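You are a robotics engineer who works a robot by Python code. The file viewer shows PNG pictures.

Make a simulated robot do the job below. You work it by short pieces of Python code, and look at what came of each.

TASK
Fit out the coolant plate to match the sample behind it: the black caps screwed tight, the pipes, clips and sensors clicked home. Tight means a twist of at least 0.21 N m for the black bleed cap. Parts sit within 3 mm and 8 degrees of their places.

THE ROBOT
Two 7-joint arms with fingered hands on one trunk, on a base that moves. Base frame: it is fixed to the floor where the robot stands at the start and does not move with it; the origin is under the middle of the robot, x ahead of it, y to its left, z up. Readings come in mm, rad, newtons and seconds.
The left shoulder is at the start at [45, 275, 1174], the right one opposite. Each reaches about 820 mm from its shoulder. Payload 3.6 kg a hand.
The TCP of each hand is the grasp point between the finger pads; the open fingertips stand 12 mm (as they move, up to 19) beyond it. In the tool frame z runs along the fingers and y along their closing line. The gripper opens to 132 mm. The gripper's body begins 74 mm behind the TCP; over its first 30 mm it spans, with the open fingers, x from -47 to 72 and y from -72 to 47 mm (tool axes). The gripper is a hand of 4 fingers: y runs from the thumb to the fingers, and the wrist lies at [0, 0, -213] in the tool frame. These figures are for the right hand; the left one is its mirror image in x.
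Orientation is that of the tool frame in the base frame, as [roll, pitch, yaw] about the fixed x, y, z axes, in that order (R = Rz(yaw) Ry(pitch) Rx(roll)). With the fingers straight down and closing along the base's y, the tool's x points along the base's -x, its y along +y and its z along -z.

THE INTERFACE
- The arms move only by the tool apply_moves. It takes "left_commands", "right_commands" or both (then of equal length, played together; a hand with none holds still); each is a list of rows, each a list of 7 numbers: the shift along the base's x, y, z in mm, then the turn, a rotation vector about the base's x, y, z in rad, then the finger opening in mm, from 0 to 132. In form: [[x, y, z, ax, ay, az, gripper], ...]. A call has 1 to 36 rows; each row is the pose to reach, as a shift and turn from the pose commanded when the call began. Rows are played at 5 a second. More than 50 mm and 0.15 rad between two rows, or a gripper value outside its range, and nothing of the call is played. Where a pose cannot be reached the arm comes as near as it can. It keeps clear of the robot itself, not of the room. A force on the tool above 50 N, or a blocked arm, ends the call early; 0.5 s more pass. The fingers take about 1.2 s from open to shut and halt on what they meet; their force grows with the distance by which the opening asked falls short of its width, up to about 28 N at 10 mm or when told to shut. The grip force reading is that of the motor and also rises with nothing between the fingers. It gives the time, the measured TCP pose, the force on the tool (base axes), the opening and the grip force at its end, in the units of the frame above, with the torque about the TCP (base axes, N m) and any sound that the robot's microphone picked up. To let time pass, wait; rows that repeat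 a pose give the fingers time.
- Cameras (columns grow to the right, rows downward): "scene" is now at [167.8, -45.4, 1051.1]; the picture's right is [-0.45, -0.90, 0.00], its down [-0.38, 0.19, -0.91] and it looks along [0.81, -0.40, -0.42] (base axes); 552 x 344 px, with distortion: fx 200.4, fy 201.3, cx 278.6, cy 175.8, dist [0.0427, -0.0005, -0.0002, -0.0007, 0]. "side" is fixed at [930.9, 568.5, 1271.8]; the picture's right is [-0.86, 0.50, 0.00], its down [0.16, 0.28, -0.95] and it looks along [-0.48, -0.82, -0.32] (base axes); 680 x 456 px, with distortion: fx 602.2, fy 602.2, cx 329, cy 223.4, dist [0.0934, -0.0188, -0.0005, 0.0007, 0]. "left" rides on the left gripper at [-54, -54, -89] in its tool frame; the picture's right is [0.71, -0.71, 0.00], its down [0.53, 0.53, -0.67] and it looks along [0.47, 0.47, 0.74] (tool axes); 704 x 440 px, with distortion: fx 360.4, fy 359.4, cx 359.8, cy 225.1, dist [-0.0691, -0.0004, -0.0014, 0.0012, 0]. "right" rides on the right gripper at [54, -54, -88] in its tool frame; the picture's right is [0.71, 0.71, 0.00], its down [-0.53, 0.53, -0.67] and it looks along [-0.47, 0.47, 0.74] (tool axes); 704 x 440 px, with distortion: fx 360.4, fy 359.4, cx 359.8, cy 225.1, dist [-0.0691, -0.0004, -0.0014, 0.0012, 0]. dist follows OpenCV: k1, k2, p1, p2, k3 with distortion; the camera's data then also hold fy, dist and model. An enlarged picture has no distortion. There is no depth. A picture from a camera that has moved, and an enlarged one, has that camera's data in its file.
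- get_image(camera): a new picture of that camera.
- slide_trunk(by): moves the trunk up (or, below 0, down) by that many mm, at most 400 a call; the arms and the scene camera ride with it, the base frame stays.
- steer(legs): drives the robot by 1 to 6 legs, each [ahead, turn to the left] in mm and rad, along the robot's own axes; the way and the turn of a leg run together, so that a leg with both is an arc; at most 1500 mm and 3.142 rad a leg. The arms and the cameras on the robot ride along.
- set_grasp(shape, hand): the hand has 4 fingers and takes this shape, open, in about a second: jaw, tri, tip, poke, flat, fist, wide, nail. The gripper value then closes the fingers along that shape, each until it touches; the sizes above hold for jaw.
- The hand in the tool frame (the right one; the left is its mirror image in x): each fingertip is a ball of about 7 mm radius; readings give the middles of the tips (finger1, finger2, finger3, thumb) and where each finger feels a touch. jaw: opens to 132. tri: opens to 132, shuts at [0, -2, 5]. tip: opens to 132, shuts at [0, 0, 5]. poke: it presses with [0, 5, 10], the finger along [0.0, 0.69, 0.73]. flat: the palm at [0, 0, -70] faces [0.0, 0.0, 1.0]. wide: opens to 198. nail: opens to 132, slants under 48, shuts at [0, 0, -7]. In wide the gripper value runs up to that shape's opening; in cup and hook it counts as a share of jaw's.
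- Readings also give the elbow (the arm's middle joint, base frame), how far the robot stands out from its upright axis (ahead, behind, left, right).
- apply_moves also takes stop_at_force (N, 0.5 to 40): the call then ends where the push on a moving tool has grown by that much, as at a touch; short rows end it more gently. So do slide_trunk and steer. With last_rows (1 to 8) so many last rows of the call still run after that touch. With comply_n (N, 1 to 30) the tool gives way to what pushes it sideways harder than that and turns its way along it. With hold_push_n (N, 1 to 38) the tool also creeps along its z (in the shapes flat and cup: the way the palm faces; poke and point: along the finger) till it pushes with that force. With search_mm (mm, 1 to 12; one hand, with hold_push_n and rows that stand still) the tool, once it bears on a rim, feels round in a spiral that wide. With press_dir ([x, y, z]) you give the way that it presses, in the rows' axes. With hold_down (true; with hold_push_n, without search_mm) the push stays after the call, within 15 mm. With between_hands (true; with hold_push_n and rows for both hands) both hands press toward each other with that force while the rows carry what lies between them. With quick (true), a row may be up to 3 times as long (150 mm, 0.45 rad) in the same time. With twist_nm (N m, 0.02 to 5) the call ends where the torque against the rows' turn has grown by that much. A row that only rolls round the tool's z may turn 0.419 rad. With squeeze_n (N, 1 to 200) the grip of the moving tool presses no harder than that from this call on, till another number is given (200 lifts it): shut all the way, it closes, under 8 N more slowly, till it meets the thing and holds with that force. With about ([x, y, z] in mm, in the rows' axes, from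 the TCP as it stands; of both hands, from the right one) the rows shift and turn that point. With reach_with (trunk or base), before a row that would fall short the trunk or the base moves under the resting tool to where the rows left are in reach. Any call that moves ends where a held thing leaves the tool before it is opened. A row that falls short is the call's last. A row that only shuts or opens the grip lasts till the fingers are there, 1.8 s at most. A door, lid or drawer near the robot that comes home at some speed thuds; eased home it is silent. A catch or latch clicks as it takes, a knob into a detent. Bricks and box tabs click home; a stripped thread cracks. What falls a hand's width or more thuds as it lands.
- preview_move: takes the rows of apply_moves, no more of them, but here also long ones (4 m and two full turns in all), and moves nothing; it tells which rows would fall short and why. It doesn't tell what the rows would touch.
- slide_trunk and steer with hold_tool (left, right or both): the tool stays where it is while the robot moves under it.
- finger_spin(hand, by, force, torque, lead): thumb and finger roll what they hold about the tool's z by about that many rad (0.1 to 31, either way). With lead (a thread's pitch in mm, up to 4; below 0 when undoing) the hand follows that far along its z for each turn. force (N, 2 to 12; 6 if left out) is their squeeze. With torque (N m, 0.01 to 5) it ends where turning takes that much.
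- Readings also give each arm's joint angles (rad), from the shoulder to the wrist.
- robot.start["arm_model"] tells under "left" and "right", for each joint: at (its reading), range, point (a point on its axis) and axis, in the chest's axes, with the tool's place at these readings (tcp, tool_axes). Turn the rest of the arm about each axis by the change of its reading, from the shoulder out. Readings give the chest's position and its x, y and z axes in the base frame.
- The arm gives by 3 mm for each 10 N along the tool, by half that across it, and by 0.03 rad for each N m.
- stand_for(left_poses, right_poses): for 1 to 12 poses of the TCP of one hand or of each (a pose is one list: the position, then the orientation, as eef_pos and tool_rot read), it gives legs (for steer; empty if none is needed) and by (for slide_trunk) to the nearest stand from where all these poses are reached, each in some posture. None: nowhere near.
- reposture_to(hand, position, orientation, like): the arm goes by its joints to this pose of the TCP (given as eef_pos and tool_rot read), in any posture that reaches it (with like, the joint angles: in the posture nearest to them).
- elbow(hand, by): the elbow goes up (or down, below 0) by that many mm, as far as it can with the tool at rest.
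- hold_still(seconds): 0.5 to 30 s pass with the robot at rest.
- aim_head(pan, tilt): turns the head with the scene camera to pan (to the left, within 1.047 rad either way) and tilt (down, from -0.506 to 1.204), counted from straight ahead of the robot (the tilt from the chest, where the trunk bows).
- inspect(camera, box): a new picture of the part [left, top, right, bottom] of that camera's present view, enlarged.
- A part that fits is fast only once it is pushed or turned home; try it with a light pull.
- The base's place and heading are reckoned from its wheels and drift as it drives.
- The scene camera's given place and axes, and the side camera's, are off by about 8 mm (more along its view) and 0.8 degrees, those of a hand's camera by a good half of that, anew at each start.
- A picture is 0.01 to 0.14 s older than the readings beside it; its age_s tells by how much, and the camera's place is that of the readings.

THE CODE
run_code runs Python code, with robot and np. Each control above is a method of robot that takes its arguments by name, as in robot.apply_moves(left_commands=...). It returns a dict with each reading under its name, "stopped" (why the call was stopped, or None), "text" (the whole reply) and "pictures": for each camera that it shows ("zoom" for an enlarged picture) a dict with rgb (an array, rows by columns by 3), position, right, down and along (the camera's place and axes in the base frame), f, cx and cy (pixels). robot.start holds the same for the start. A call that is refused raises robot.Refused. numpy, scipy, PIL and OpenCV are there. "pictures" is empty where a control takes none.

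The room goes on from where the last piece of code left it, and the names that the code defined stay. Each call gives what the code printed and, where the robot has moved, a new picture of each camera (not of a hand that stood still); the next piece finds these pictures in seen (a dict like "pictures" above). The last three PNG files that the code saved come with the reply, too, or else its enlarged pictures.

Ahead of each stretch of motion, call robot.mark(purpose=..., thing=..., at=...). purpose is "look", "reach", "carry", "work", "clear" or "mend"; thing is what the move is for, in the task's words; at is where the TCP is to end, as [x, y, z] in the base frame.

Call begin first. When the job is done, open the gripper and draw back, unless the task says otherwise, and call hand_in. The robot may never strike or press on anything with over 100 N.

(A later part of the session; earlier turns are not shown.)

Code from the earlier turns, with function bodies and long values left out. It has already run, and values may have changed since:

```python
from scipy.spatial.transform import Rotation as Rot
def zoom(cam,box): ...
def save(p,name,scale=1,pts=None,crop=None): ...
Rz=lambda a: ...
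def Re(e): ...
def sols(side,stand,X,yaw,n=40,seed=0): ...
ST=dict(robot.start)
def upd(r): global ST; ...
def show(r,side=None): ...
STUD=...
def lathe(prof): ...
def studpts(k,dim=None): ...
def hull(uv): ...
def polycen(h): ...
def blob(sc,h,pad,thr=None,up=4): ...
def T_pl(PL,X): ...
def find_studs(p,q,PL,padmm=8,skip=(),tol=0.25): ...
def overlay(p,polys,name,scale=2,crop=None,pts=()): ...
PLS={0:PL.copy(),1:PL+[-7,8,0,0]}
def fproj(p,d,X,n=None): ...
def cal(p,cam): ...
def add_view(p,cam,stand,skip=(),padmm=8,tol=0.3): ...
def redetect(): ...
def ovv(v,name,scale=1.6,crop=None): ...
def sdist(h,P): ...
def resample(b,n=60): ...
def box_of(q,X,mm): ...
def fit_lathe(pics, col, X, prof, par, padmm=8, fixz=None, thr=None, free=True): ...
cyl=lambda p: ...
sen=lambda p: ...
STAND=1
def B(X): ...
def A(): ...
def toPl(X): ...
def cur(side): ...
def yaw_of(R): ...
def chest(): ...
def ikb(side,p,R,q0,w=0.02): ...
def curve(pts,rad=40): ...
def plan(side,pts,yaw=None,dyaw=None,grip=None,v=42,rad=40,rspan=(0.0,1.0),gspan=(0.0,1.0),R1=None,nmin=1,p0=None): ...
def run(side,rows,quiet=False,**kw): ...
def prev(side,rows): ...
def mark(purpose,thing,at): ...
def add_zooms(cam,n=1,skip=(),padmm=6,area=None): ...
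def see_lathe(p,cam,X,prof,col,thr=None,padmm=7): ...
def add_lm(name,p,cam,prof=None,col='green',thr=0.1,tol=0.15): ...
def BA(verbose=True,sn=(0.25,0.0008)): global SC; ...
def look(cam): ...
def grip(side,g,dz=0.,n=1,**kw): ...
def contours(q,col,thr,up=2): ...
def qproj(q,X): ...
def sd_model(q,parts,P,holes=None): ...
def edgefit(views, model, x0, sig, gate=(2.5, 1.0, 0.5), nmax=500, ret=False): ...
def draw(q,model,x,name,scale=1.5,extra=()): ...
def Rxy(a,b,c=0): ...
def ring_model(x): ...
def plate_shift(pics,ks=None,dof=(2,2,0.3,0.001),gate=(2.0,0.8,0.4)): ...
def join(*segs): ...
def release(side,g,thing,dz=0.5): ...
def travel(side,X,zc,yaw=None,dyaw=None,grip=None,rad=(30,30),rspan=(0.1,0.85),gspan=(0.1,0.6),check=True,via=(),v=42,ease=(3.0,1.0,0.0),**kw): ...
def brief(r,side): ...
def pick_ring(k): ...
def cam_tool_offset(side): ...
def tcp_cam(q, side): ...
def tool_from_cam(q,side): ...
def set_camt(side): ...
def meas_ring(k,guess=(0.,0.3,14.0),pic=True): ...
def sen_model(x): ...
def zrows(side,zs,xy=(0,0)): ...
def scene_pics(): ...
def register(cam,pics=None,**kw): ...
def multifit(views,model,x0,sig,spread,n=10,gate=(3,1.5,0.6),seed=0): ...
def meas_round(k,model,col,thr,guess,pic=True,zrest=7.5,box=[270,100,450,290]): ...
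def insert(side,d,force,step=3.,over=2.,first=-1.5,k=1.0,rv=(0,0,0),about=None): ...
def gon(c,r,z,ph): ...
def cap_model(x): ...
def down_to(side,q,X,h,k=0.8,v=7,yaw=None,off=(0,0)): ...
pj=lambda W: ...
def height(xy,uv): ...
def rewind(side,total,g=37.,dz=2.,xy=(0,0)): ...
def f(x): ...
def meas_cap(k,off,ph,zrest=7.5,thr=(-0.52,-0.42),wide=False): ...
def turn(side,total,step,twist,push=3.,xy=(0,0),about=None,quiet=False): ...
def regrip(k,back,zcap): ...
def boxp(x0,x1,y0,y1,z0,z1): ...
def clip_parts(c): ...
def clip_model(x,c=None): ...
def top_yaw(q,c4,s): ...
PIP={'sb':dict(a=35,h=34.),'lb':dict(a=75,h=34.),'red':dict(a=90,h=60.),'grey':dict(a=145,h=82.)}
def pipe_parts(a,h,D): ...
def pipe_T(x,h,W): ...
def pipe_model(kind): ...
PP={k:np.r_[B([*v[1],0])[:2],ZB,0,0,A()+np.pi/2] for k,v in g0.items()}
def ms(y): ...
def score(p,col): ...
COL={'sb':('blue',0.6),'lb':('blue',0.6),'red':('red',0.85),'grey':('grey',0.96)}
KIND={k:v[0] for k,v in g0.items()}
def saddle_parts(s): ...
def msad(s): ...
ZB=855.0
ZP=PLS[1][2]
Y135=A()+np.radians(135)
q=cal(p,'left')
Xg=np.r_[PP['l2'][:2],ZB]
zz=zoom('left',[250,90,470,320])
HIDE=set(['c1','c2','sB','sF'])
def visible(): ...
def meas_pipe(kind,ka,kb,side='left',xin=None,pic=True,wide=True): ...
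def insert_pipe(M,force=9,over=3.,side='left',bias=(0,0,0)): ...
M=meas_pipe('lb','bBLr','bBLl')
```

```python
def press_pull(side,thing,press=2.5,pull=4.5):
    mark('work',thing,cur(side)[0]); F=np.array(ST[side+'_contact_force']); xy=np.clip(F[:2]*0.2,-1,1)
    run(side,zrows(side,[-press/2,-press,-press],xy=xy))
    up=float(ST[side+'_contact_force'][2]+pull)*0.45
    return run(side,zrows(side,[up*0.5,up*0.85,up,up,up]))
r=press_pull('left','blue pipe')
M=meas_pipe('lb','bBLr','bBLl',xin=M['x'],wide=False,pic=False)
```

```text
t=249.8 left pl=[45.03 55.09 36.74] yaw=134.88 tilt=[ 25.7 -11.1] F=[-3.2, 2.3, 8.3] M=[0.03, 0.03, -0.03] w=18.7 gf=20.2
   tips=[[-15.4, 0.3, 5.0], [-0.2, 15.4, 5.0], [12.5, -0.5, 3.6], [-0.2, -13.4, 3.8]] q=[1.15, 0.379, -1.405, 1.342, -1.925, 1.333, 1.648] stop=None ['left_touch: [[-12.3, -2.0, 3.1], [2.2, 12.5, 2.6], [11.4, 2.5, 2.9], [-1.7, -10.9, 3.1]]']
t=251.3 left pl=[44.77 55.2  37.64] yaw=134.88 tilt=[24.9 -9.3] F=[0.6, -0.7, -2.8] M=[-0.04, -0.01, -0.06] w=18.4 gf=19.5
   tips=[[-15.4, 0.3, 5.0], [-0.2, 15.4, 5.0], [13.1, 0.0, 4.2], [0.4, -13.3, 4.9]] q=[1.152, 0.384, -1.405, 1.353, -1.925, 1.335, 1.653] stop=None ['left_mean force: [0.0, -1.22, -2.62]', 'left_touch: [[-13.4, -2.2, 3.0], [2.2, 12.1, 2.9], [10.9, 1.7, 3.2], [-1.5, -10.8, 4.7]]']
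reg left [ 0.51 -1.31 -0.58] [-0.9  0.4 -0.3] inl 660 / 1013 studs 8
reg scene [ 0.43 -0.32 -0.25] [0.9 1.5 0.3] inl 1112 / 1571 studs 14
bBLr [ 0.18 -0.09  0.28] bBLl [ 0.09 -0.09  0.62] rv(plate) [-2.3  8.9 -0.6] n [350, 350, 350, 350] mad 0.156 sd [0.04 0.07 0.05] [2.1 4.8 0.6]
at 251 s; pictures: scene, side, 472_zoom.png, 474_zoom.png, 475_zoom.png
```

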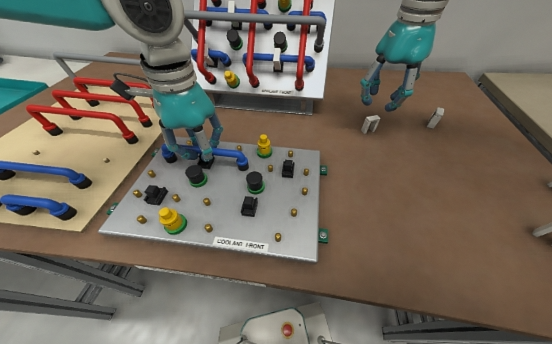

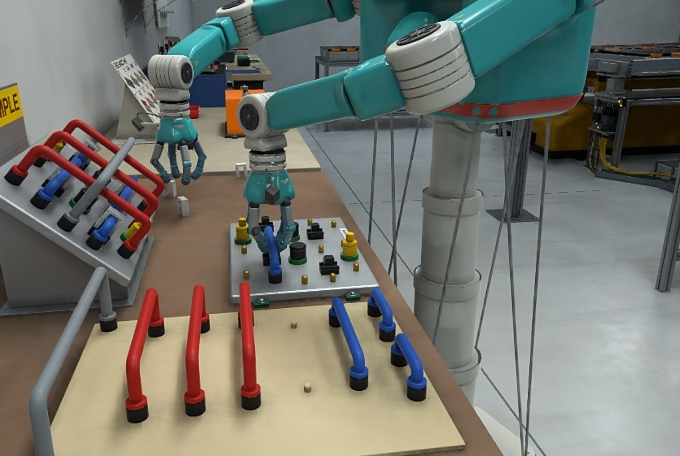

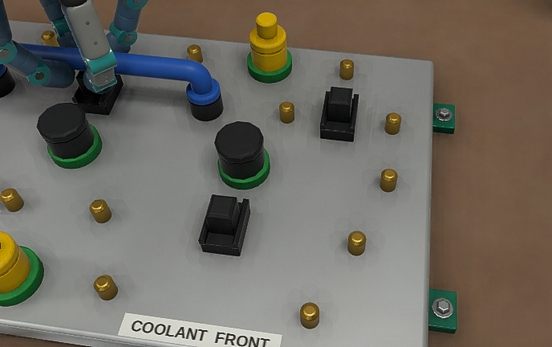

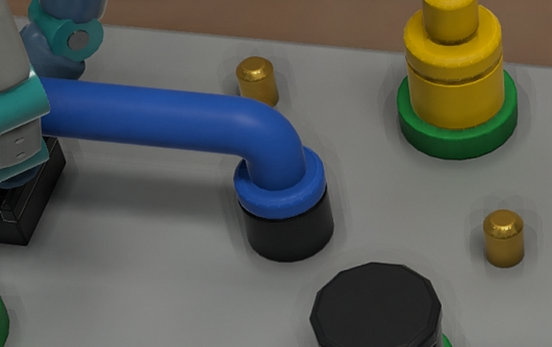

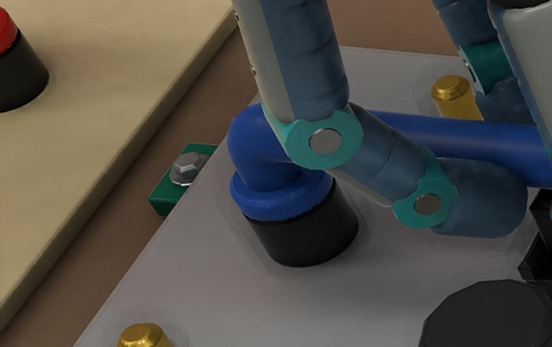

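```python
HIDE|={'bBLl','bBLr'}
def pick_pipe(k,zc,thing,yaw,hg=None):
    kind=KIND[k]; h=PIP[kind]['h']; X=np.r_[PP[k][:2],ZB]; mark('reach',thing,X+[0,0,h+5])
    travel('left',X+[0,0,h+27],zc,yaw=yaw,grip=38,rad=(18,22),ease=(2.0,0.0))
    q=cal(look('left'),'left'); x0=PP[k].copy(); x0[2]=ZB
    x,info=edgefit([(q,contours(q,COL[kind][0],COL[kind][1]+0.05))],pipe_model(kind),x0,[2,0.7,0.3,.002,.002,.004],gate=(3,1.5,0.6)); print('pipe seen',toPl(x[:3]),'model',toPl(X),'yaw',round(np.degrees(x[5]-A()),2),info['mad'])
    e=Rz(-A())@(x[:3]-X); Xg=X+Rz(A())@[e[0],0,0]
    down_to('left',q,Xg,h+4.8,yaw=yaw,v=8)
    return grip('left',0,n=3,squeeze_n=14)
release('left',36,'blue pipe',dz=-0.8)
r=pick_pipe('sA',ZP+72,'blue pipe',Y135)
mark('carry','blue pipe',B([45,-110,41]))
r=travel('left',B([46,-110,59]),ZP+98,yaw=Y135,rad=(25,18),squeeze_n=20)
M=meas_pipe('sb','bBRr','bBRl')
```

```text
t=255.5 left pl=[-89.71 279.17  50.34] yaw=134.90 tilt=[-0.2  0.5] F=[-0.4, -0.7, 0.3] M=[-0.01, -0.01, 0.01] w=38.8 gf=0.1
   tips=[[-26.0, 0.0, 5.1], [0.1, 25.5, 4.4], [26.6, -0.2, 4.8], [-0.6, -26.3, 4.5]] q=[0.937, 1.134, -1.37, 1.838, -1.878, 1.166, 1.384] stop=None []
pipe seen [-90.99 278.09 -10.74] model [-90.33 279.47 -10.66] yaw 90.08 0.113
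corr [  0.25   1.88 -19.64]
t=258.3 left pl=[-90.61 282.36  31.24] yaw=134.90 tilt=[-0.2  0.5] F=[-0.7, -0.6, 0.2] M=[-0.03, -0.03, 0.02] w=20.1 gf=13.7
   tips=[[-16.1, 0.1, 4.0], [0.3, 15.1, 5.4], [15.8, -0.1, 4.4], [0.1, -14.8, 4.4]] q=[0.909, 1.108, -1.381, 1.791, -1.901, 1.134, 1.365] stop=None ['left_mean force: [-0.02, -0.07, 0.37]', 'left_touch: [[-12.6, -3.4, 4.1], [2.9, 11.9, 4.5], [13.1, 3.0, 4.4], [-2.6, -12.3, 5.6]]']
t=262.1 left pl=[  47.2  -110.88   59.74] yaw=135.13 tilt=[3.  3.1] F=[-0.4, 0.4, 0.6] M=[0.03, -0.01, -0.01] w=20.1 gf=19.7
   tips=[[-15.4, -0.1, 3.8], [-0.5, 13.3, 4.1], [14.8, -0.2, 2.1], [0.8, -14.4, 3.4]] q=[1.267, -0.019, -1.401, 1.105, -1.892, 1.377, 1.815] stop=None ['left_touch: [[-13.5, -3.7, 4.2], [1.8, 12.2, 3.7], [12.9, 1.6, 3.6], [-2.1, -11.8, 3.8]]']
reg left [-0.59 -0.56  0.07] [-0.4  0.5  0.1] inl 299 / 320 studs 3
reg scene [0.98 0.13 0.47] [-1.2  2.9  0.8] inl 1092 / 1506 studs 14
bBRr [ 3.13 -3.39 19.85] bBRl [ 0.87 -3.43 18.9 ] rv(plate) [ 13.6  -1.1 -32.3] n [350, 350, 350, 350] mad 0.179 sd [0.04 0.07 0.05] [2.4 3.7 1.1]
at 262 s; pictures: scene, left, side, a.png, b.png, c.png
```

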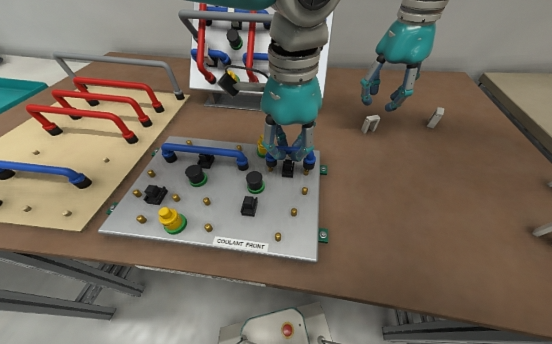

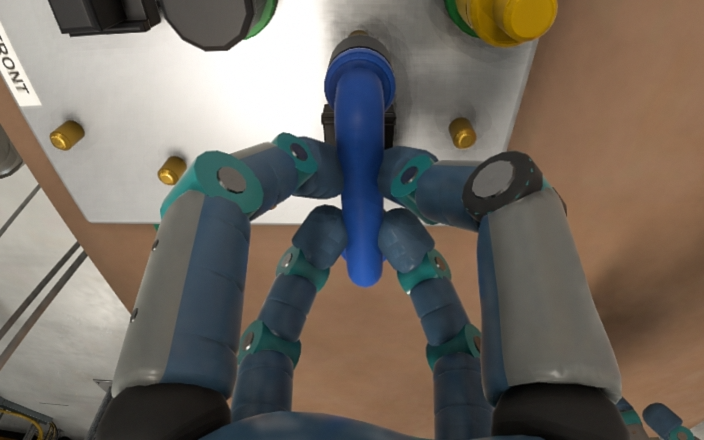

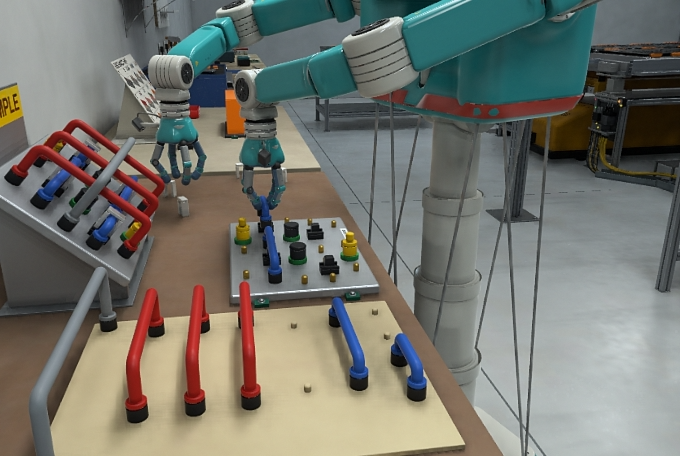

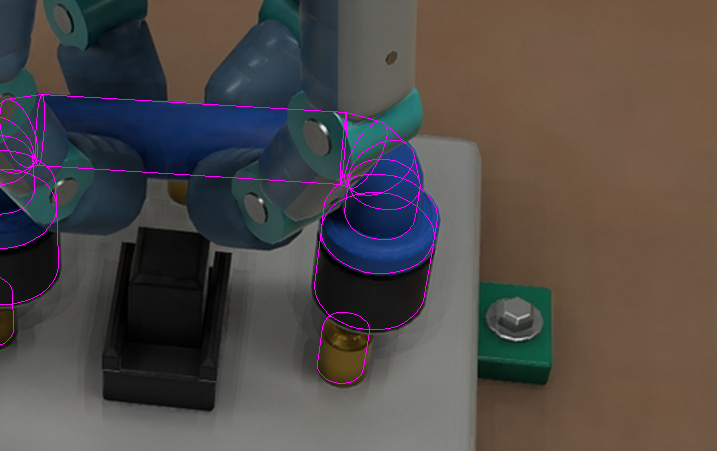

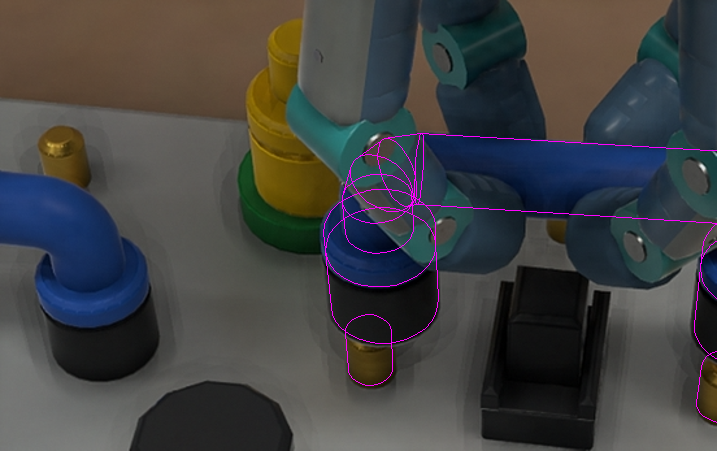

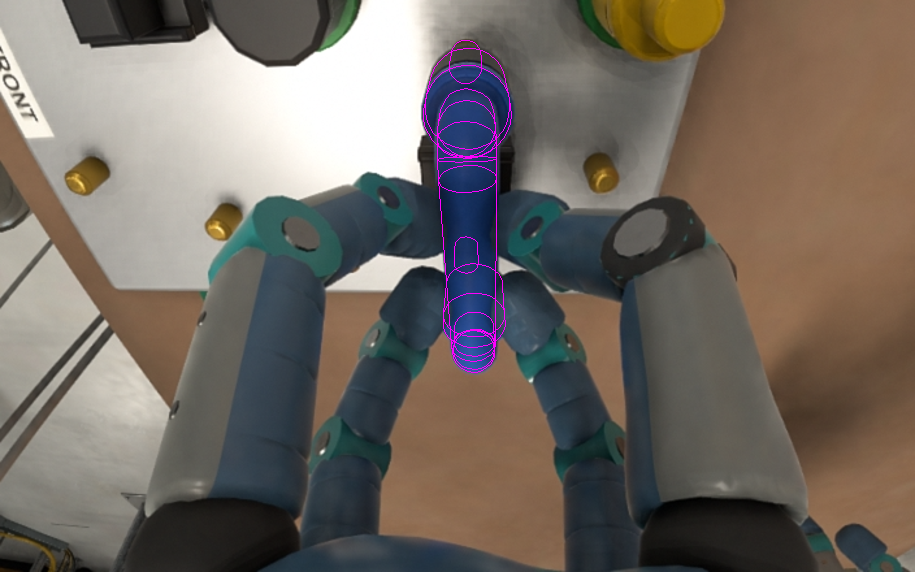

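```python
r=insert_pipe(M)
M=meas_pipe('sb','bBRr','bBRl')
```

```text
t=264.7 left pl=[  45.07 -107.84   40.54] yaw=133.63 tilt=[12.2 -8.5] F=[2.1, -1.7, 4.8] M=[-0.01, 0.0, 0.02] w=20.2 gf=19.8
   tips=[[-15.4, -0.1, 3.8], [-0.5, 13.3, 4.1], [14.8, -0.2, 2.1], [0.8, -14.4, 3.4]] q=[1.243, -0.037, -1.436, 1.072, -1.915, 1.346, 1.782] stop=None ['heard: snap', 'left_touch: [[-12.3, -3.0, 3.6], [2.1, 11.6, 3.6], [12.6, 2.0, 3.2], [-1.2, -12.6, 4.0]]']
reg left [-0.31 -1.11 -0.7 ] [-0.4 -0.  -0.1] inl 385 / 560 studs 4
reg scene [ 0.42 -0.27 -0.21] [1.  1.6 0.2] inl 964 / 1349 studs 12
bBRr [0.11 0.   0.73] bBRl [-0.35  0.    0.64] rv(plate) [ 1.2 -1.3 -6.6] n [350, 350, 350, 350] mad 0.16 sd [0.04 0.06 0.05] [2.2 3.8 1.2]
at 265 s; pictures: scene, left, side, a.png, b.png, c.png
```

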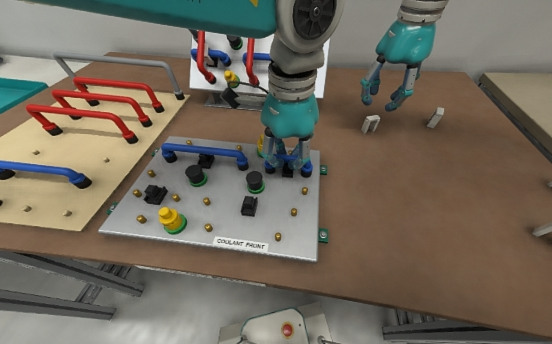

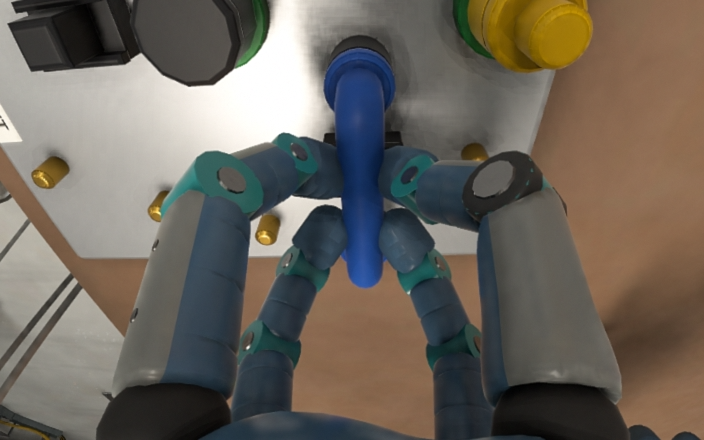

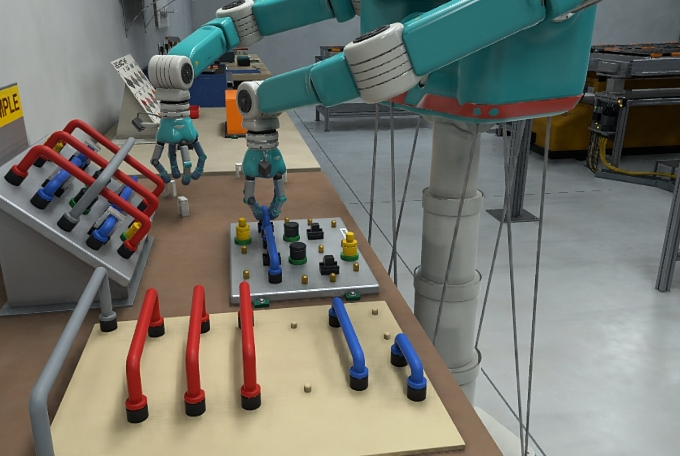

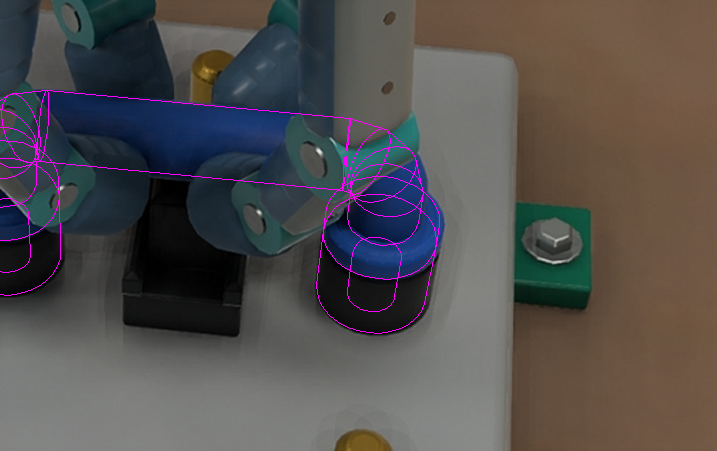

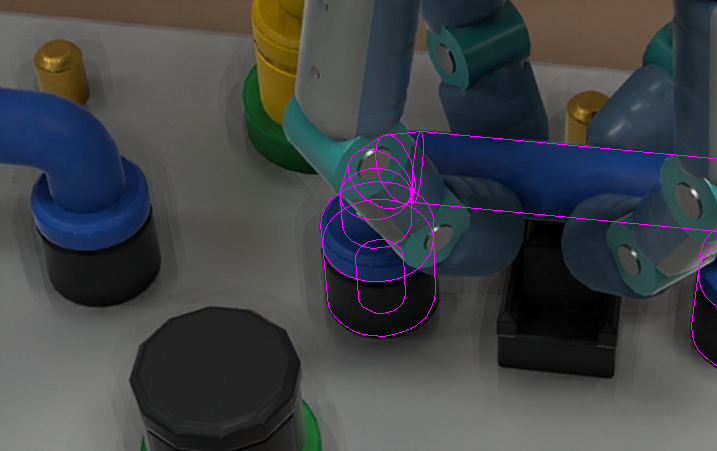

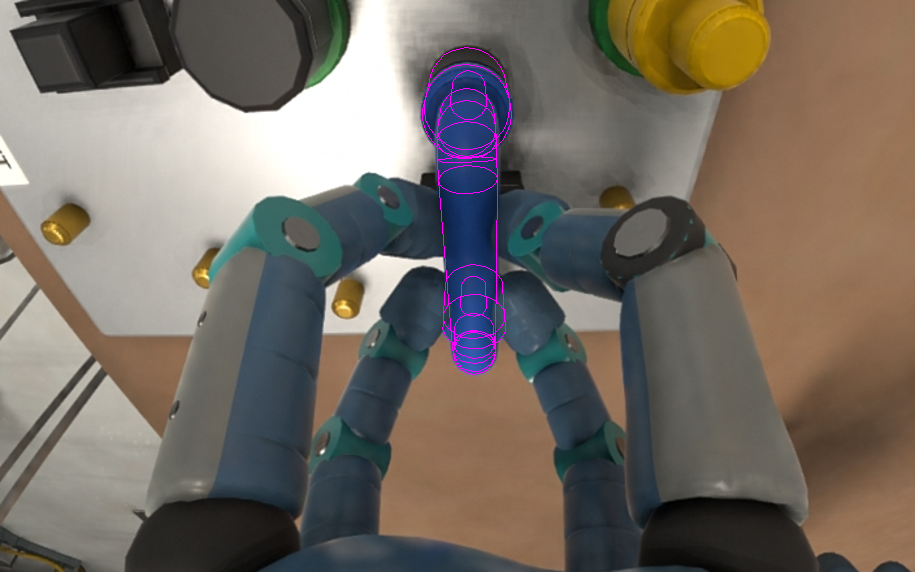

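```python
r=press_pull('left','blue pipe')
assert r['left_contact_force'][2]<-1.5
HIDE|={'bBRl','bBRr'}
release('left',36,'blue pipe',dz=-0.8)
r=pick_pipe('l1',ZP+72,'blue pipe',Y135)
mark('carry','blue pipe',B([-45,-55,41]))
r=travel('left',B([-45,-55,59]),ZP+98,yaw=Y135,rad=(25,18),squeeze_n=20)
M=meas_pipe('lb','bFRr','bFRl')
```

```text
t=265.4 left pl=[  45.2  -107.9    40.04] yaw=133.63 tilt=[12.2 -8.5] F=[0.9, 2.0, 11.2] M=[-0.02, 0.02, -0.01] w=20.2 gf=20.1
   tips=[[-15.4, -0.1, 3.8], [-0.5, 13.3, 4.1], [14.8, -0.2, 2.1], [0.8, -14.4, 3.4]] q=[1.243, -0.04, -1.436, 1.063, -1.915, 1.344, 1.778] stop=None ['left_touch: [[-13.1, -3.3, 4.5], [2.1, 12.3, 3.9], [13.3, 2.2, 2.8], [-1.6, -12.3, 4.5]]']
t=266.9 left pl=[  45.16 -107.8    40.84] yaw=133.63 tilt=[11.5 -6.7] F=[0.4, -1.0, -0.4] M=[0.0, 0.01, -0.01] w=20.2 gf=19.4
   tips=[[-15.4, -0.1, 3.8], [-0.5, 13.3, 4.1], [14.7, -0.6, 3.7], [0.8, -14.4, 3.4]] q=[1.244, -0.037, -1.435, 1.072, -1.911, 1.347, 1.78] stop=None ['left_mean force: [0.9, -0.39, -0.06]', 'left_touch: [[-12.8, -2.9, 3.8], [2.6, 12.0, 3.8], [13.2, 1.4, 4.3], [-2.5, -11.8, 3.8]]']
Traceback (most recent call last):
  File "code94", line 3, in <module>
    assert r['left_contact_force'][2]<-1.5
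           ^^^^^^^^^^^^^^^^^^^^^^^^^^^^^^^
AssertionError
at 267 s; pictures: scene, side
```

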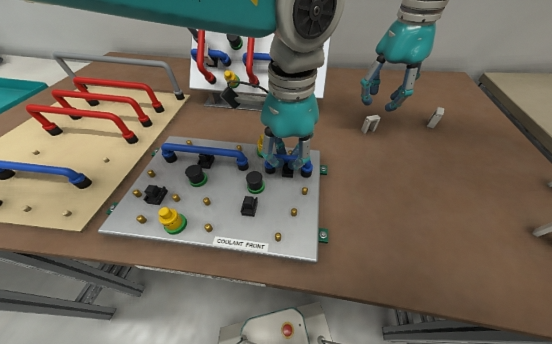

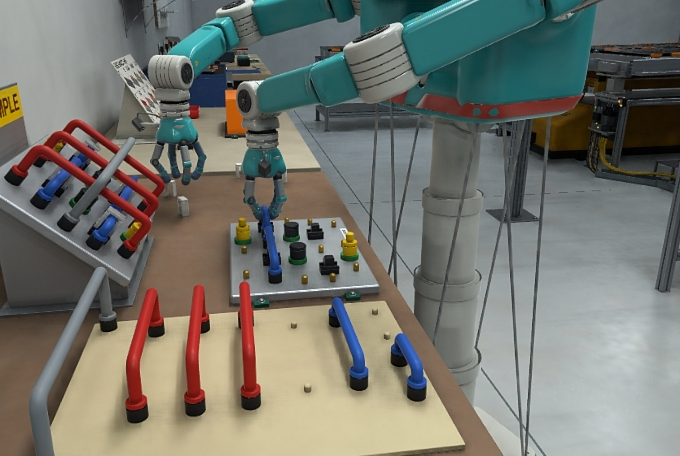

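```python
r=run('left',zrows('left',[1.2,2.2,2.2,2.2]))
```

```text
t=268.2 left pl=[  45.1  -107.93   40.14] yaw=133.63 tilt=[13.3 -5.9] F=[0.0, 0.9, -9.7] M=[-0.02, 0.02, -0.02] w=20.3 gf=19.9
   tips=[[-15.4, -0.1, 3.8], [-0.5, 13.3, 4.1], [14.7, -0.6, 3.7], [0.8, -14.4, 3.4]] q=[1.246, -0.037, -1.435, 1.073, -1.911, 1.349, 1.782] stop=None ['left_mean force: [0.17, 0.63, -9.66]', 'left_touch: [[-12.8, -3.3, 3.4], [1.9, 11.9, 4.2], [13.4, 2.3, 4.5], [-1.8, -12.2, 4.9]]']
at 268 s; pictures: scene, side
```

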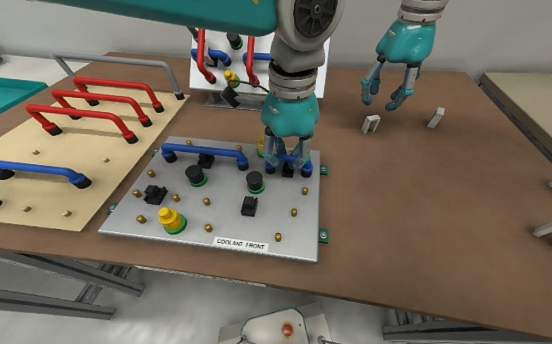

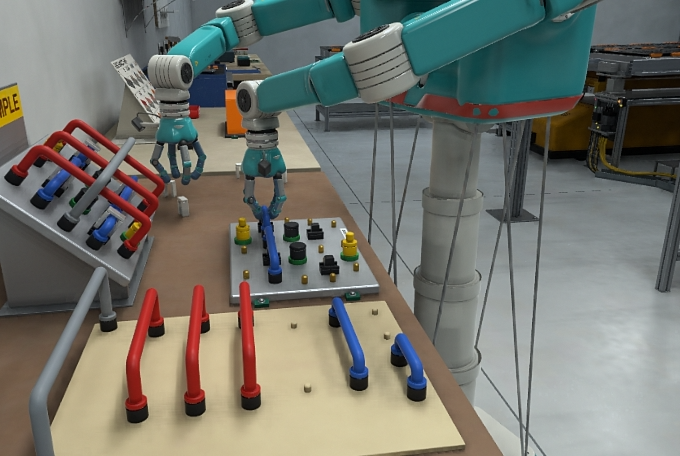

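```python
def press_pull(side,thing,press=1.8,pull=4.0):
    mark('work',thing,cur(side)[0]); F=np.array(ST[side+'_contact_force']); xy=np.clip(F[:2]*0.2,-1,1)
    run(side,zrows(side,[-press/2,-press,-press],xy=xy))
    up=float(ST[side+'_contact_force'][2]+pull)*0.47
    r=run(side,zrows(side,[up*0.5,up*0.85,up,up,up]))
    if r[side+'_contact_force'][2]>-1.8: r=run(side,zrows(side,[0.6,1.1,1.1]))
    return r
HIDE|={'bBRl','bBRr'}
release('left',36,'blue pipe',dz=-2.8)
r=pick_pipe('l1',ZP+72,'blue pipe',Y135)
mark('carry','blue pipe',B([-45,-55,41]))
r=travel('left',B([-45,-55,59]),ZP+98,yaw=Y135,rad=(25,18),squeeze_n=20)
M=meas_pipe('lb','bFRr','bFRl')
```

```text
t=273.0 left pl=[-32.35 341.49  52.74] yaw=134.67 tilt=[-0.2  0.5] F=[0.1, -0.8, 1.0] M=[0.01, 0.01, 0.0] w=39.1 gf=0.0
   tips=[[-25.2, 0.0, 5.4], [0.1, 25.8, 4.9], [26.3, 0.3, 4.8], [0.3, -26.1, 5.3]] q=[0.995, 1.044, -1.335, 1.471, -1.73, 1.176, 1.073] stop=None []
pipe seen [-30.63 339.2  -10.85] model [-30.3  339.61 -10.66] yaw 90.02 0.103
corr [  0.3   -1.06 -22.15]
t=275.8 left pl=[-31.81 338.7   31.34] yaw=135.30 tilt=[1.7 3.6] F=[-0.5, -0.3, 0.7] M=[-0.02, 0.01, 0.01] w=21.7 gf=14.0
   tips=[[-16.2, -0.9, 4.0], [-0.1, 16.3, 4.6], [15.2, -0.3, 3.9], [-0.7, -15.4, 3.9]] q=[0.969, 1.007, -1.346, 1.428, -1.752, 1.145, 1.077] stop=None ['left_mean force: [0.07, -0.05, 0.07]', 'left_touch: [[-13.1, -2.7, 3.0], [2.9, 12.5, 3.1], [12.0, 3.3, 4.0], [-2.8, -12.1, 3.9]]']
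t=279.6 left pl=[-42.46 -52.34  58.64] yaw=134.78 tilt=[3.9 1.1] F=[-0.2, -0.1, -0.7] M=[0.02, 0.03, -0.03] w=22.3 gf=19.7
   tips=[[-14.6, 0.3, 2.6], [-0.3, 15.0, 4.0], [14.3, 0.1, 4.4], [-0.5, -14.1, 3.7]] q=[1.164, 0.281, -1.463, 1.679, -1.991, 1.422, 2.073] stop=None ['left_touch: [[-13.5, -3.1, 2.8], [2.1, 12.8, 3.0], [11.8, 2.4, 3.1], [-1.2, -11.8, 2.9]]']
reg left [-0.67  0.4  -0.84] [0.8 0.5 0.6] inl 260 / 320 studs 3
reg scene [1.21 0.06 0.13] [0.1 2.9 0.6] inl 860 / 1200 studs 11
bFRr [ 2.1   2.45 20.53] bFRl [ 3.43  2.44 19.71] rv(plate) [ 5.6 25.   8.8] n [350, 350, 350, 350] mad 0.138 sd [0.04 0.09 0.06] [2.1 3.9 0.6]
at 280 s; pictures: scene, left, side, a.png, b.png, c.png
```

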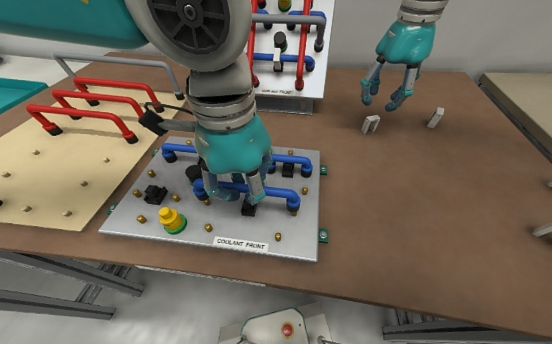

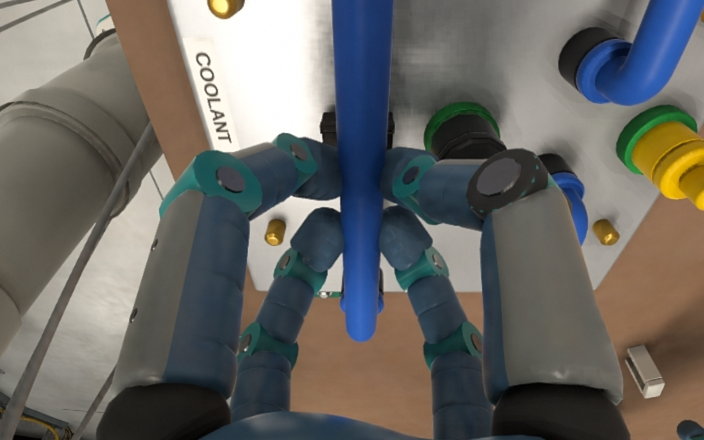

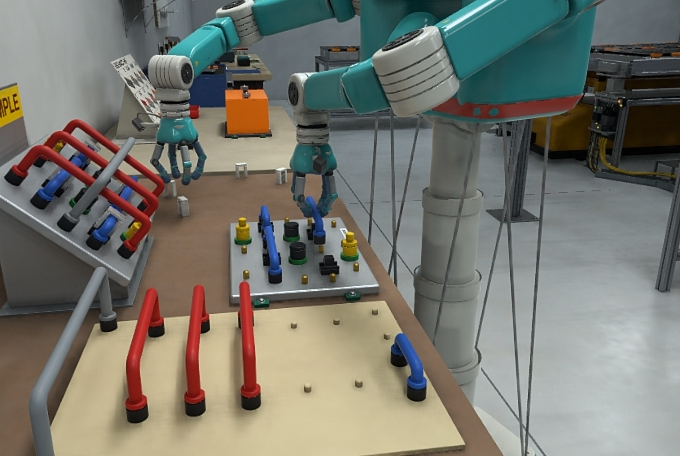

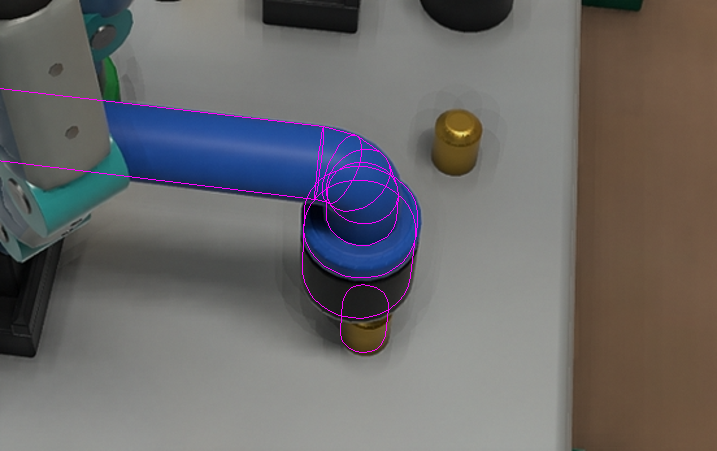

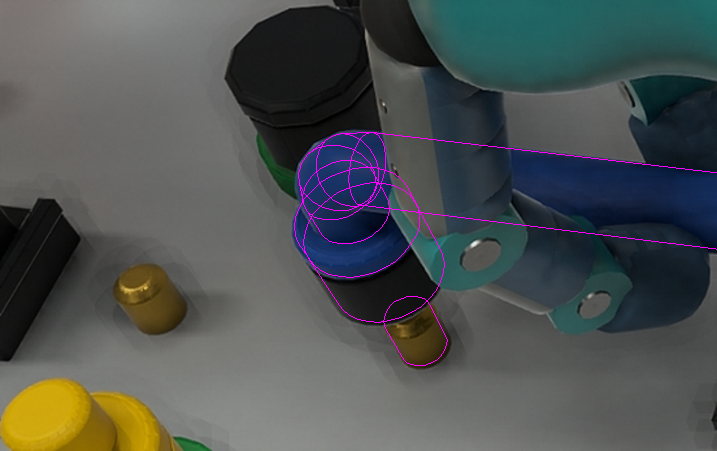

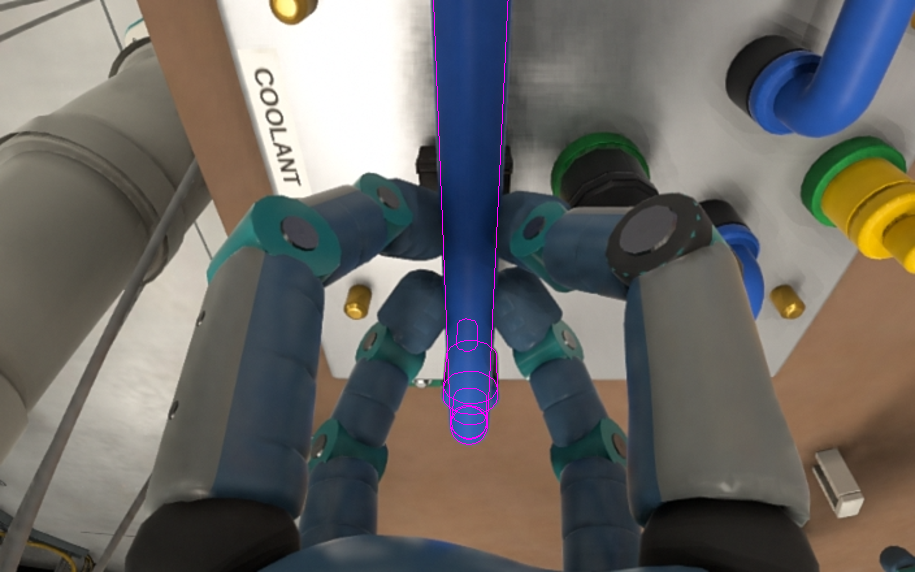

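```python
def soften(M,k=0.5,axis=1):
    v=Rz(-A())@M['rv']; v[axis]*=k; M['rv']=Rz(A())@v; return M
r=insert_pipe(soften(M),bias=(0.2,0.2,0))
M=meas_pipe('lb','bFRr','bFRl',pic=False)
```

```text
t=282.1 left pl=[-44.62 -55.1   37.64] yaw=135.30 tilt=[15.3  7.5] F=[-0.3, 2.9, 5.4] M=[-0.01, 0.05, 0.02] w=22.5 gf=19.5
   tips=[[-14.6, 0.3, 2.6], [0.6, 14.9, 3.5], [14.3, 0.1, 4.4], [0.3, -13.8, 2.7]] q=[1.136, 0.25, -1.489, 1.623, -2.012, 1.401, 2.065] stop=None ['heard: snap', 'left_touch: [[-13.3, -1.4, 2.5], [1.6, 12.2, 3.0], [11.0, 1.7, 3.2], [-1.4, -12.4, 3.2]]']
reg left [-0.32 -0.58 -0.11] [-0.   1.6  0.1] inl 244 / 320 studs 3
reg scene [-0.   -0.26 -0.23] [1.2 0.5 0. ] inl 626 / 800 studs 8
bFRr [ 0.24 -0.41  1.38] bFRl [ 0.24 -0.41  1.14] rv(plate) [1.6 2.5 0. ] n [350, 350, 350, 350] mad 0.15 sd [0.04 0.08 0.07] [2.1 3.8 0.6]
at 282 s; pictures: scene, left, side, 531_zoom.png, 533_zoom.png, 534_zoom.png
```

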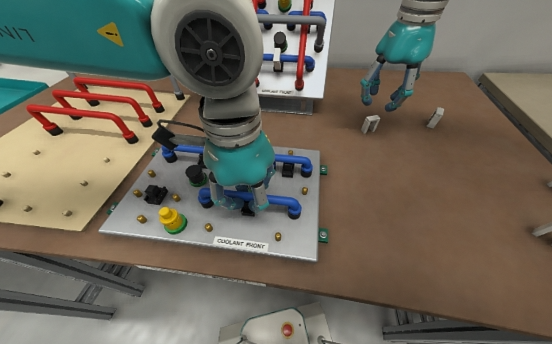

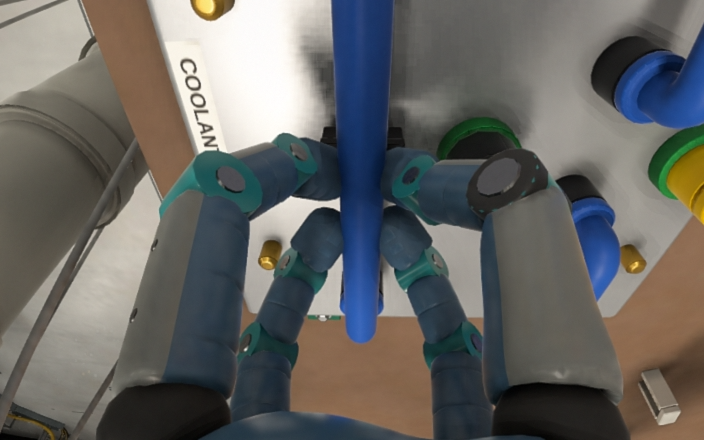

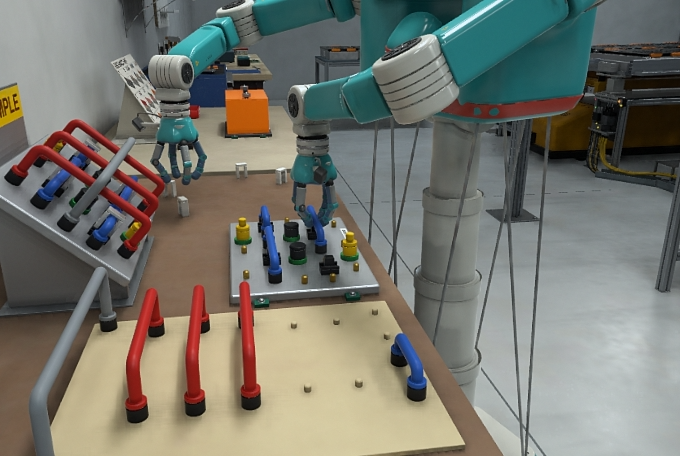

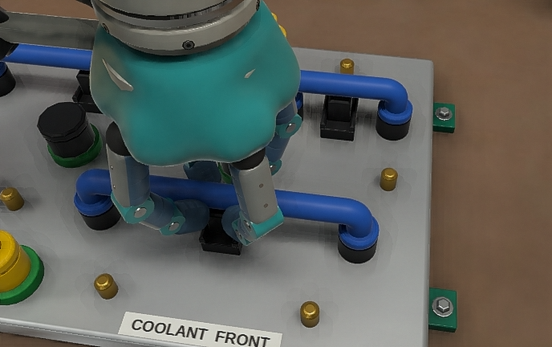

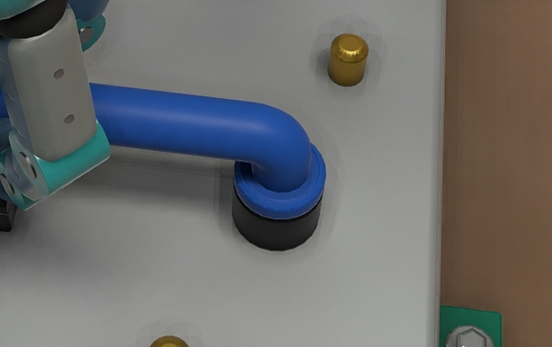

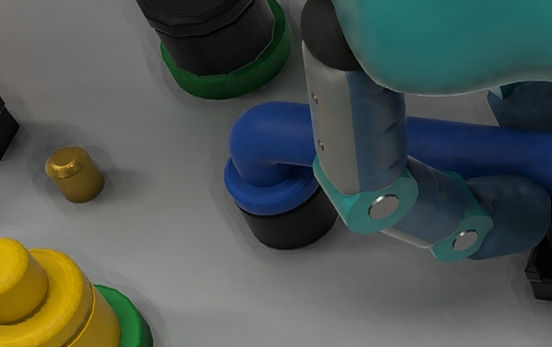

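```python
r=press_pull('left','blue pipe')
assert r['left_contact_force'][2]<-1.5
HIDE|={'bFRl','bFRr'}
release('left',36,'blue pipe',dz=float(-0.5+0.25*r['left_contact_force'][2]))
r=pick_pipe('sB',ZP+72,'blue pipe',Y135)
mark('carry','blue pipe',B([-45,110,41]))
r=travel('left',B([-45,110,59]),ZP+86,yaw=Y135,rad=(22,14),squeeze_n=20)
M=meas_pipe('sb','bFLr','bFLl')
```

```text
t=282.8 left pl=[-43.93 -55.48  36.14] yaw=135.30 tilt=[13.4  6.7] F=[0.1, 1.4, 8.5] M=[0.0, 0.02, 0.02] w=22.6 gf=19.9
   tips=[[-14.6, 0.3, 2.6], [0.6, 14.9, 3.5], [14.3, 0.1, 4.4], [0.3, -13.8, 2.7]] q=[1.134, 0.251, -1.489, 1.623, -2.014, 1.4, 2.065] stop=None ['left_touch: [[-12.0, -2.0, 1.6], [2.2, 11.8, 1.5], [11.6, 2.6, 3.0], [-1.8, -12.5, 2.9]]']
t=283.9 left pl=[-43.88 -55.35  38.44] yaw=135.30 tilt=[14.8  8.4] F=[0.4, -1.0, -2.9] M=[0.03, 0.02, 0.0] w=22.6 gf=20.2
   tips=[[-14.6, 0.3, 2.6], [0.6, 14.9, 3.5], [14.3, 0.1, 4.4], [0.3, -13.8, 2.7]] q=[1.136, 0.253, -1.487, 1.628, -2.011, 1.403, 2.068] stop=None ['left_mean force: [0.51, -0.89, -2.56]', 'left_touch: [[-11.5, -2.5, 3.8], [1.9, 11.4, 2.7], [12.6, 1.8, 2.6], [-2.0, -11.8, 2.7]]']
t=288.5 left pl=[-91.92 413.73  50.04] yaw=134.84 tilt=[-3.7  3.4] F=[-0.3, -1.1, -0.1] M=[0.01, -0.01, 0.02] w=38.0 gf=0.0
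   tips=[[-24.9, -0.6, 5.0], [0.2, 24.7, 5.3], [25.2, -0.1, 5.6], [0.3, -25.8, 4.9]] q=[0.939, 1.237, -1.381, 1.489, -1.632, 1.068, 0.888] stop=None []
pipe seen [-90.22 407.88 -10.77] model [-90.49 409.82 -10.66] yaw 90.0 0.166
corr [  0.11  -2.23 -19.14]
t=291.3 left pl=[-90.98 410.45  30.24] yaw=134.84 tilt=[-3.7  3.4] F=[0.5, 0.1, -0.4] M=[0.0, -0.03, 0.01] w=20.3 gf=14.2
   tips=[[-15.2, -0.1, 3.7], [-0.1, 15.9, 4.3], [13.6, -1.0, 4.6], [-0.6, -14.5, 4.3]] q=[0.915, 1.201, -1.389, 1.452, -1.649, 1.04, 0.888] stop=None ['left_mean force: [0.16, -0.07, 0.02]', 'left_touch: [[-13.4, -2.6, 3.7], [2.6, 13.3, 2.9], [12.4, 2.5, 3.8], [-3.1, -11.8, 3.6]]']
t=294.6 left pl=[-44.2  110.26  61.44] yaw=135.30 tilt=[ 0.5 -5.9] F=[-0.2, -0.2, -0.2] M=[-0.01, 0.01, 0.01] w=20.2 gf=20.2
   tips=[[-15.2, -0.1, 3.7], [0.1, 14.4, 3.2], [13.1, -0.3, 4.7], [0.7, -14.2, 4.2]] q=[1.11, 0.73, -1.452, 1.848, -1.944, 1.309, 1.819] stop=None ['left_touch: [[-12.4, -1.6, 3.0], [2.1, 13.4, 2.5], [11.6, 1.8, 2.8], [-1.7, -11.5, 3.6]]']
reg left [ 0.41 -1.39 -0.27] [-0.2  1.1 -0.4] inl 434 / 560 studs 5
reg scene [ 0.98 -0.42  0.28] [ 1.8  3.2 -0.2] inl 717 / 1040 studs 9
bFLr [ 0.6  -2.63 23.18] bFLl [ 0.9  -2.64 23.65] rv(plate) [-6.7 20.2  4.3] n [350, 350, 350, 350] mad 0.174 sd [0.04 0.06 0.07] [2.7 3.6 1.1]
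at 295 s; pictures: scene, left, side, a.png, b.png, c.png
```

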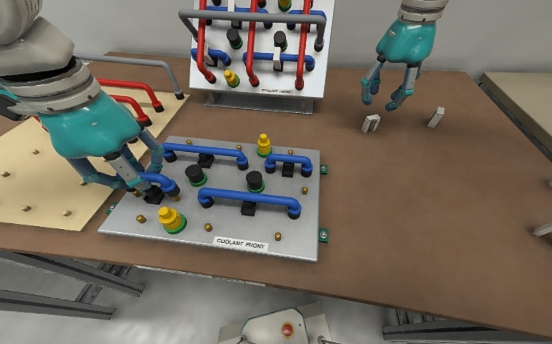

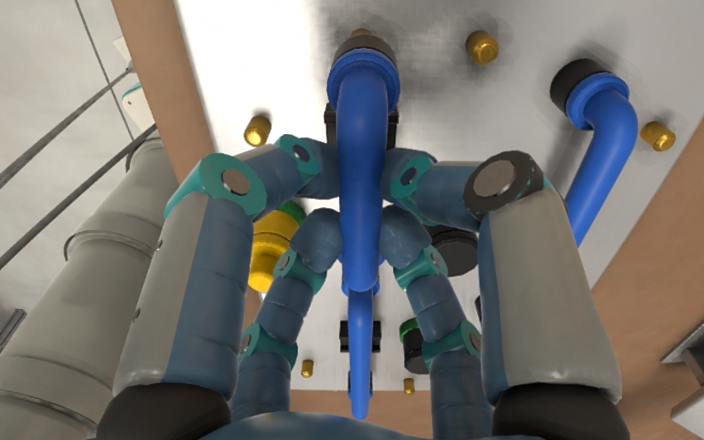

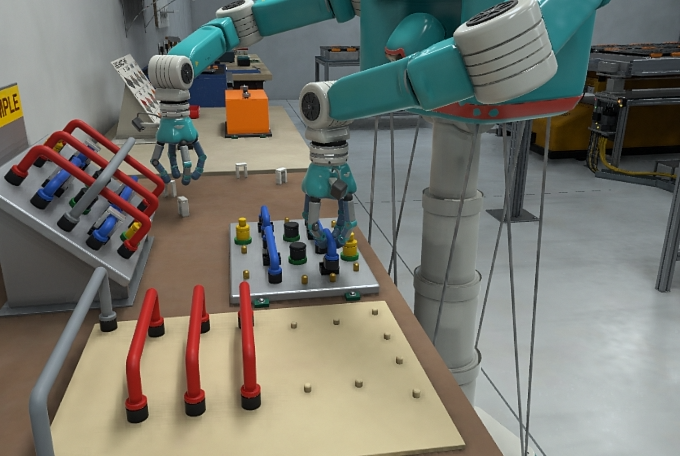

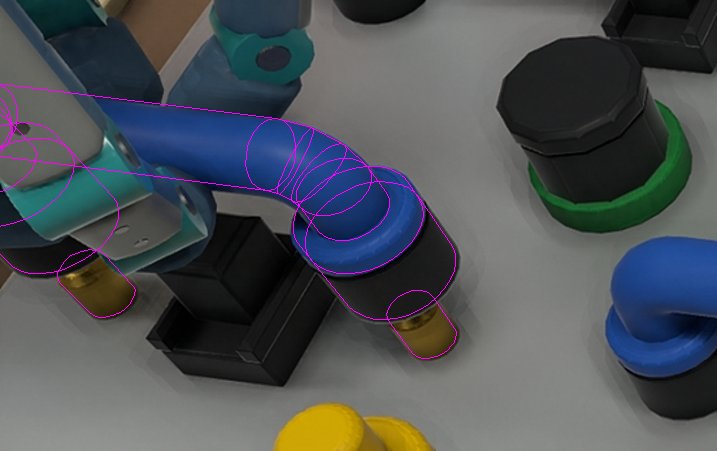

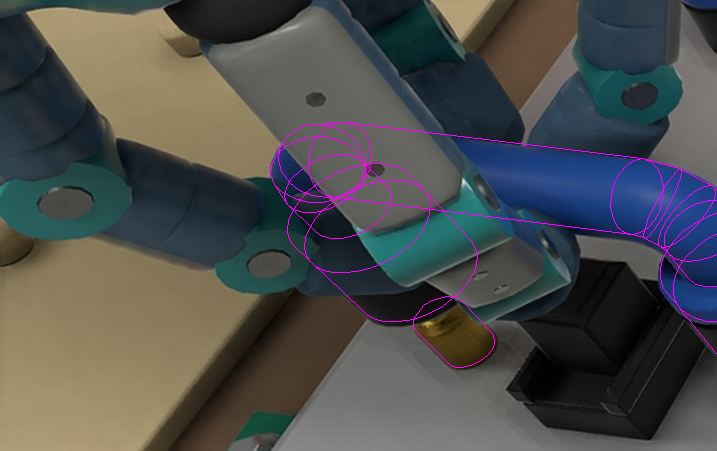

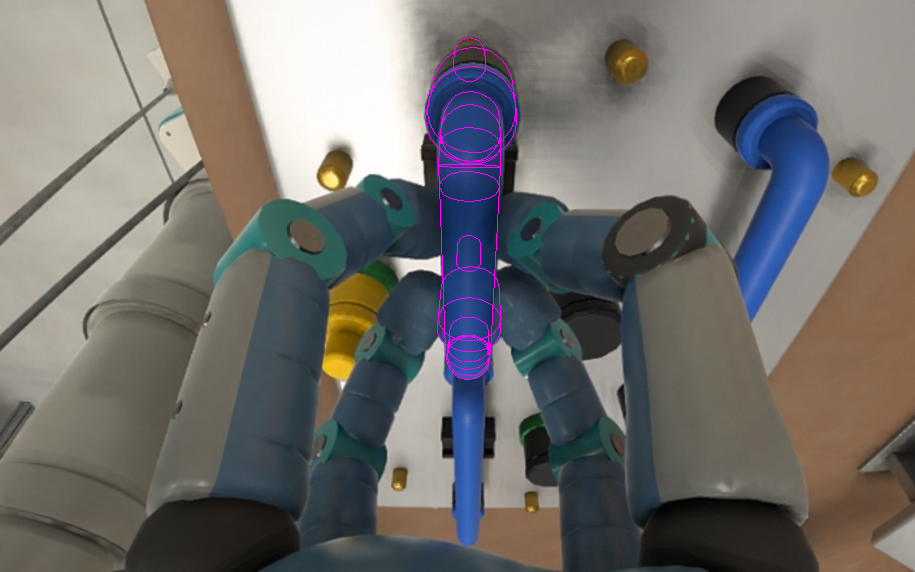

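```python
r=insert_pipe(soften(M),bias=(0.1,0,0))
M=meas_pipe('sb','bFLr','bFLl',pic=False)
```

```text
t=297.7 left pl=[-45.24 111.57  36.74] yaw=135.19 tilt=[-4.1  4.3] F=[-0.7, -2.2, 4.5] M=[0.0, 0.05, 0.03] w=20.2 gf=20.3
   tips=[[-13.4, 0.0, 4.3], [0.1, 15.3, 3.2], [13.1, -0.3, 4.7], [0.7, -14.2, 4.2]] q=[1.075, 0.707, -1.47, 1.791, -1.967, 1.274, 1.785] stop=None ['heard: snap', 'left_touch: [[-12.3, -1.7, 2.6], [1.5, 13.2, 2.3], [11.4, 1.7, 2.9], [-1.4, -11.0, 2.4]]']
reg left [ 1.02 -0.64  1.09] [-1.2  1.4  0.8] inl 332 / 483 studs 5
reg scene [ 0.32 -0.23 -0.37] [0.6 1.2 0.4] inl 601 / 880 studs 8
bFLr [-0.13  0.49  0.99] bFLl [-0.06  0.49  1.69] rv(plate) [-10.   -6.5   1. ] n [350, 350, 350, 350] mad 0.219 sd [0.04 0.07 0.08] [3.1 3.8 1.1]
at 298 s; pictures: scene, left, side, 560_zoom.png, 562_zoom.png, 563_zoom.png
```

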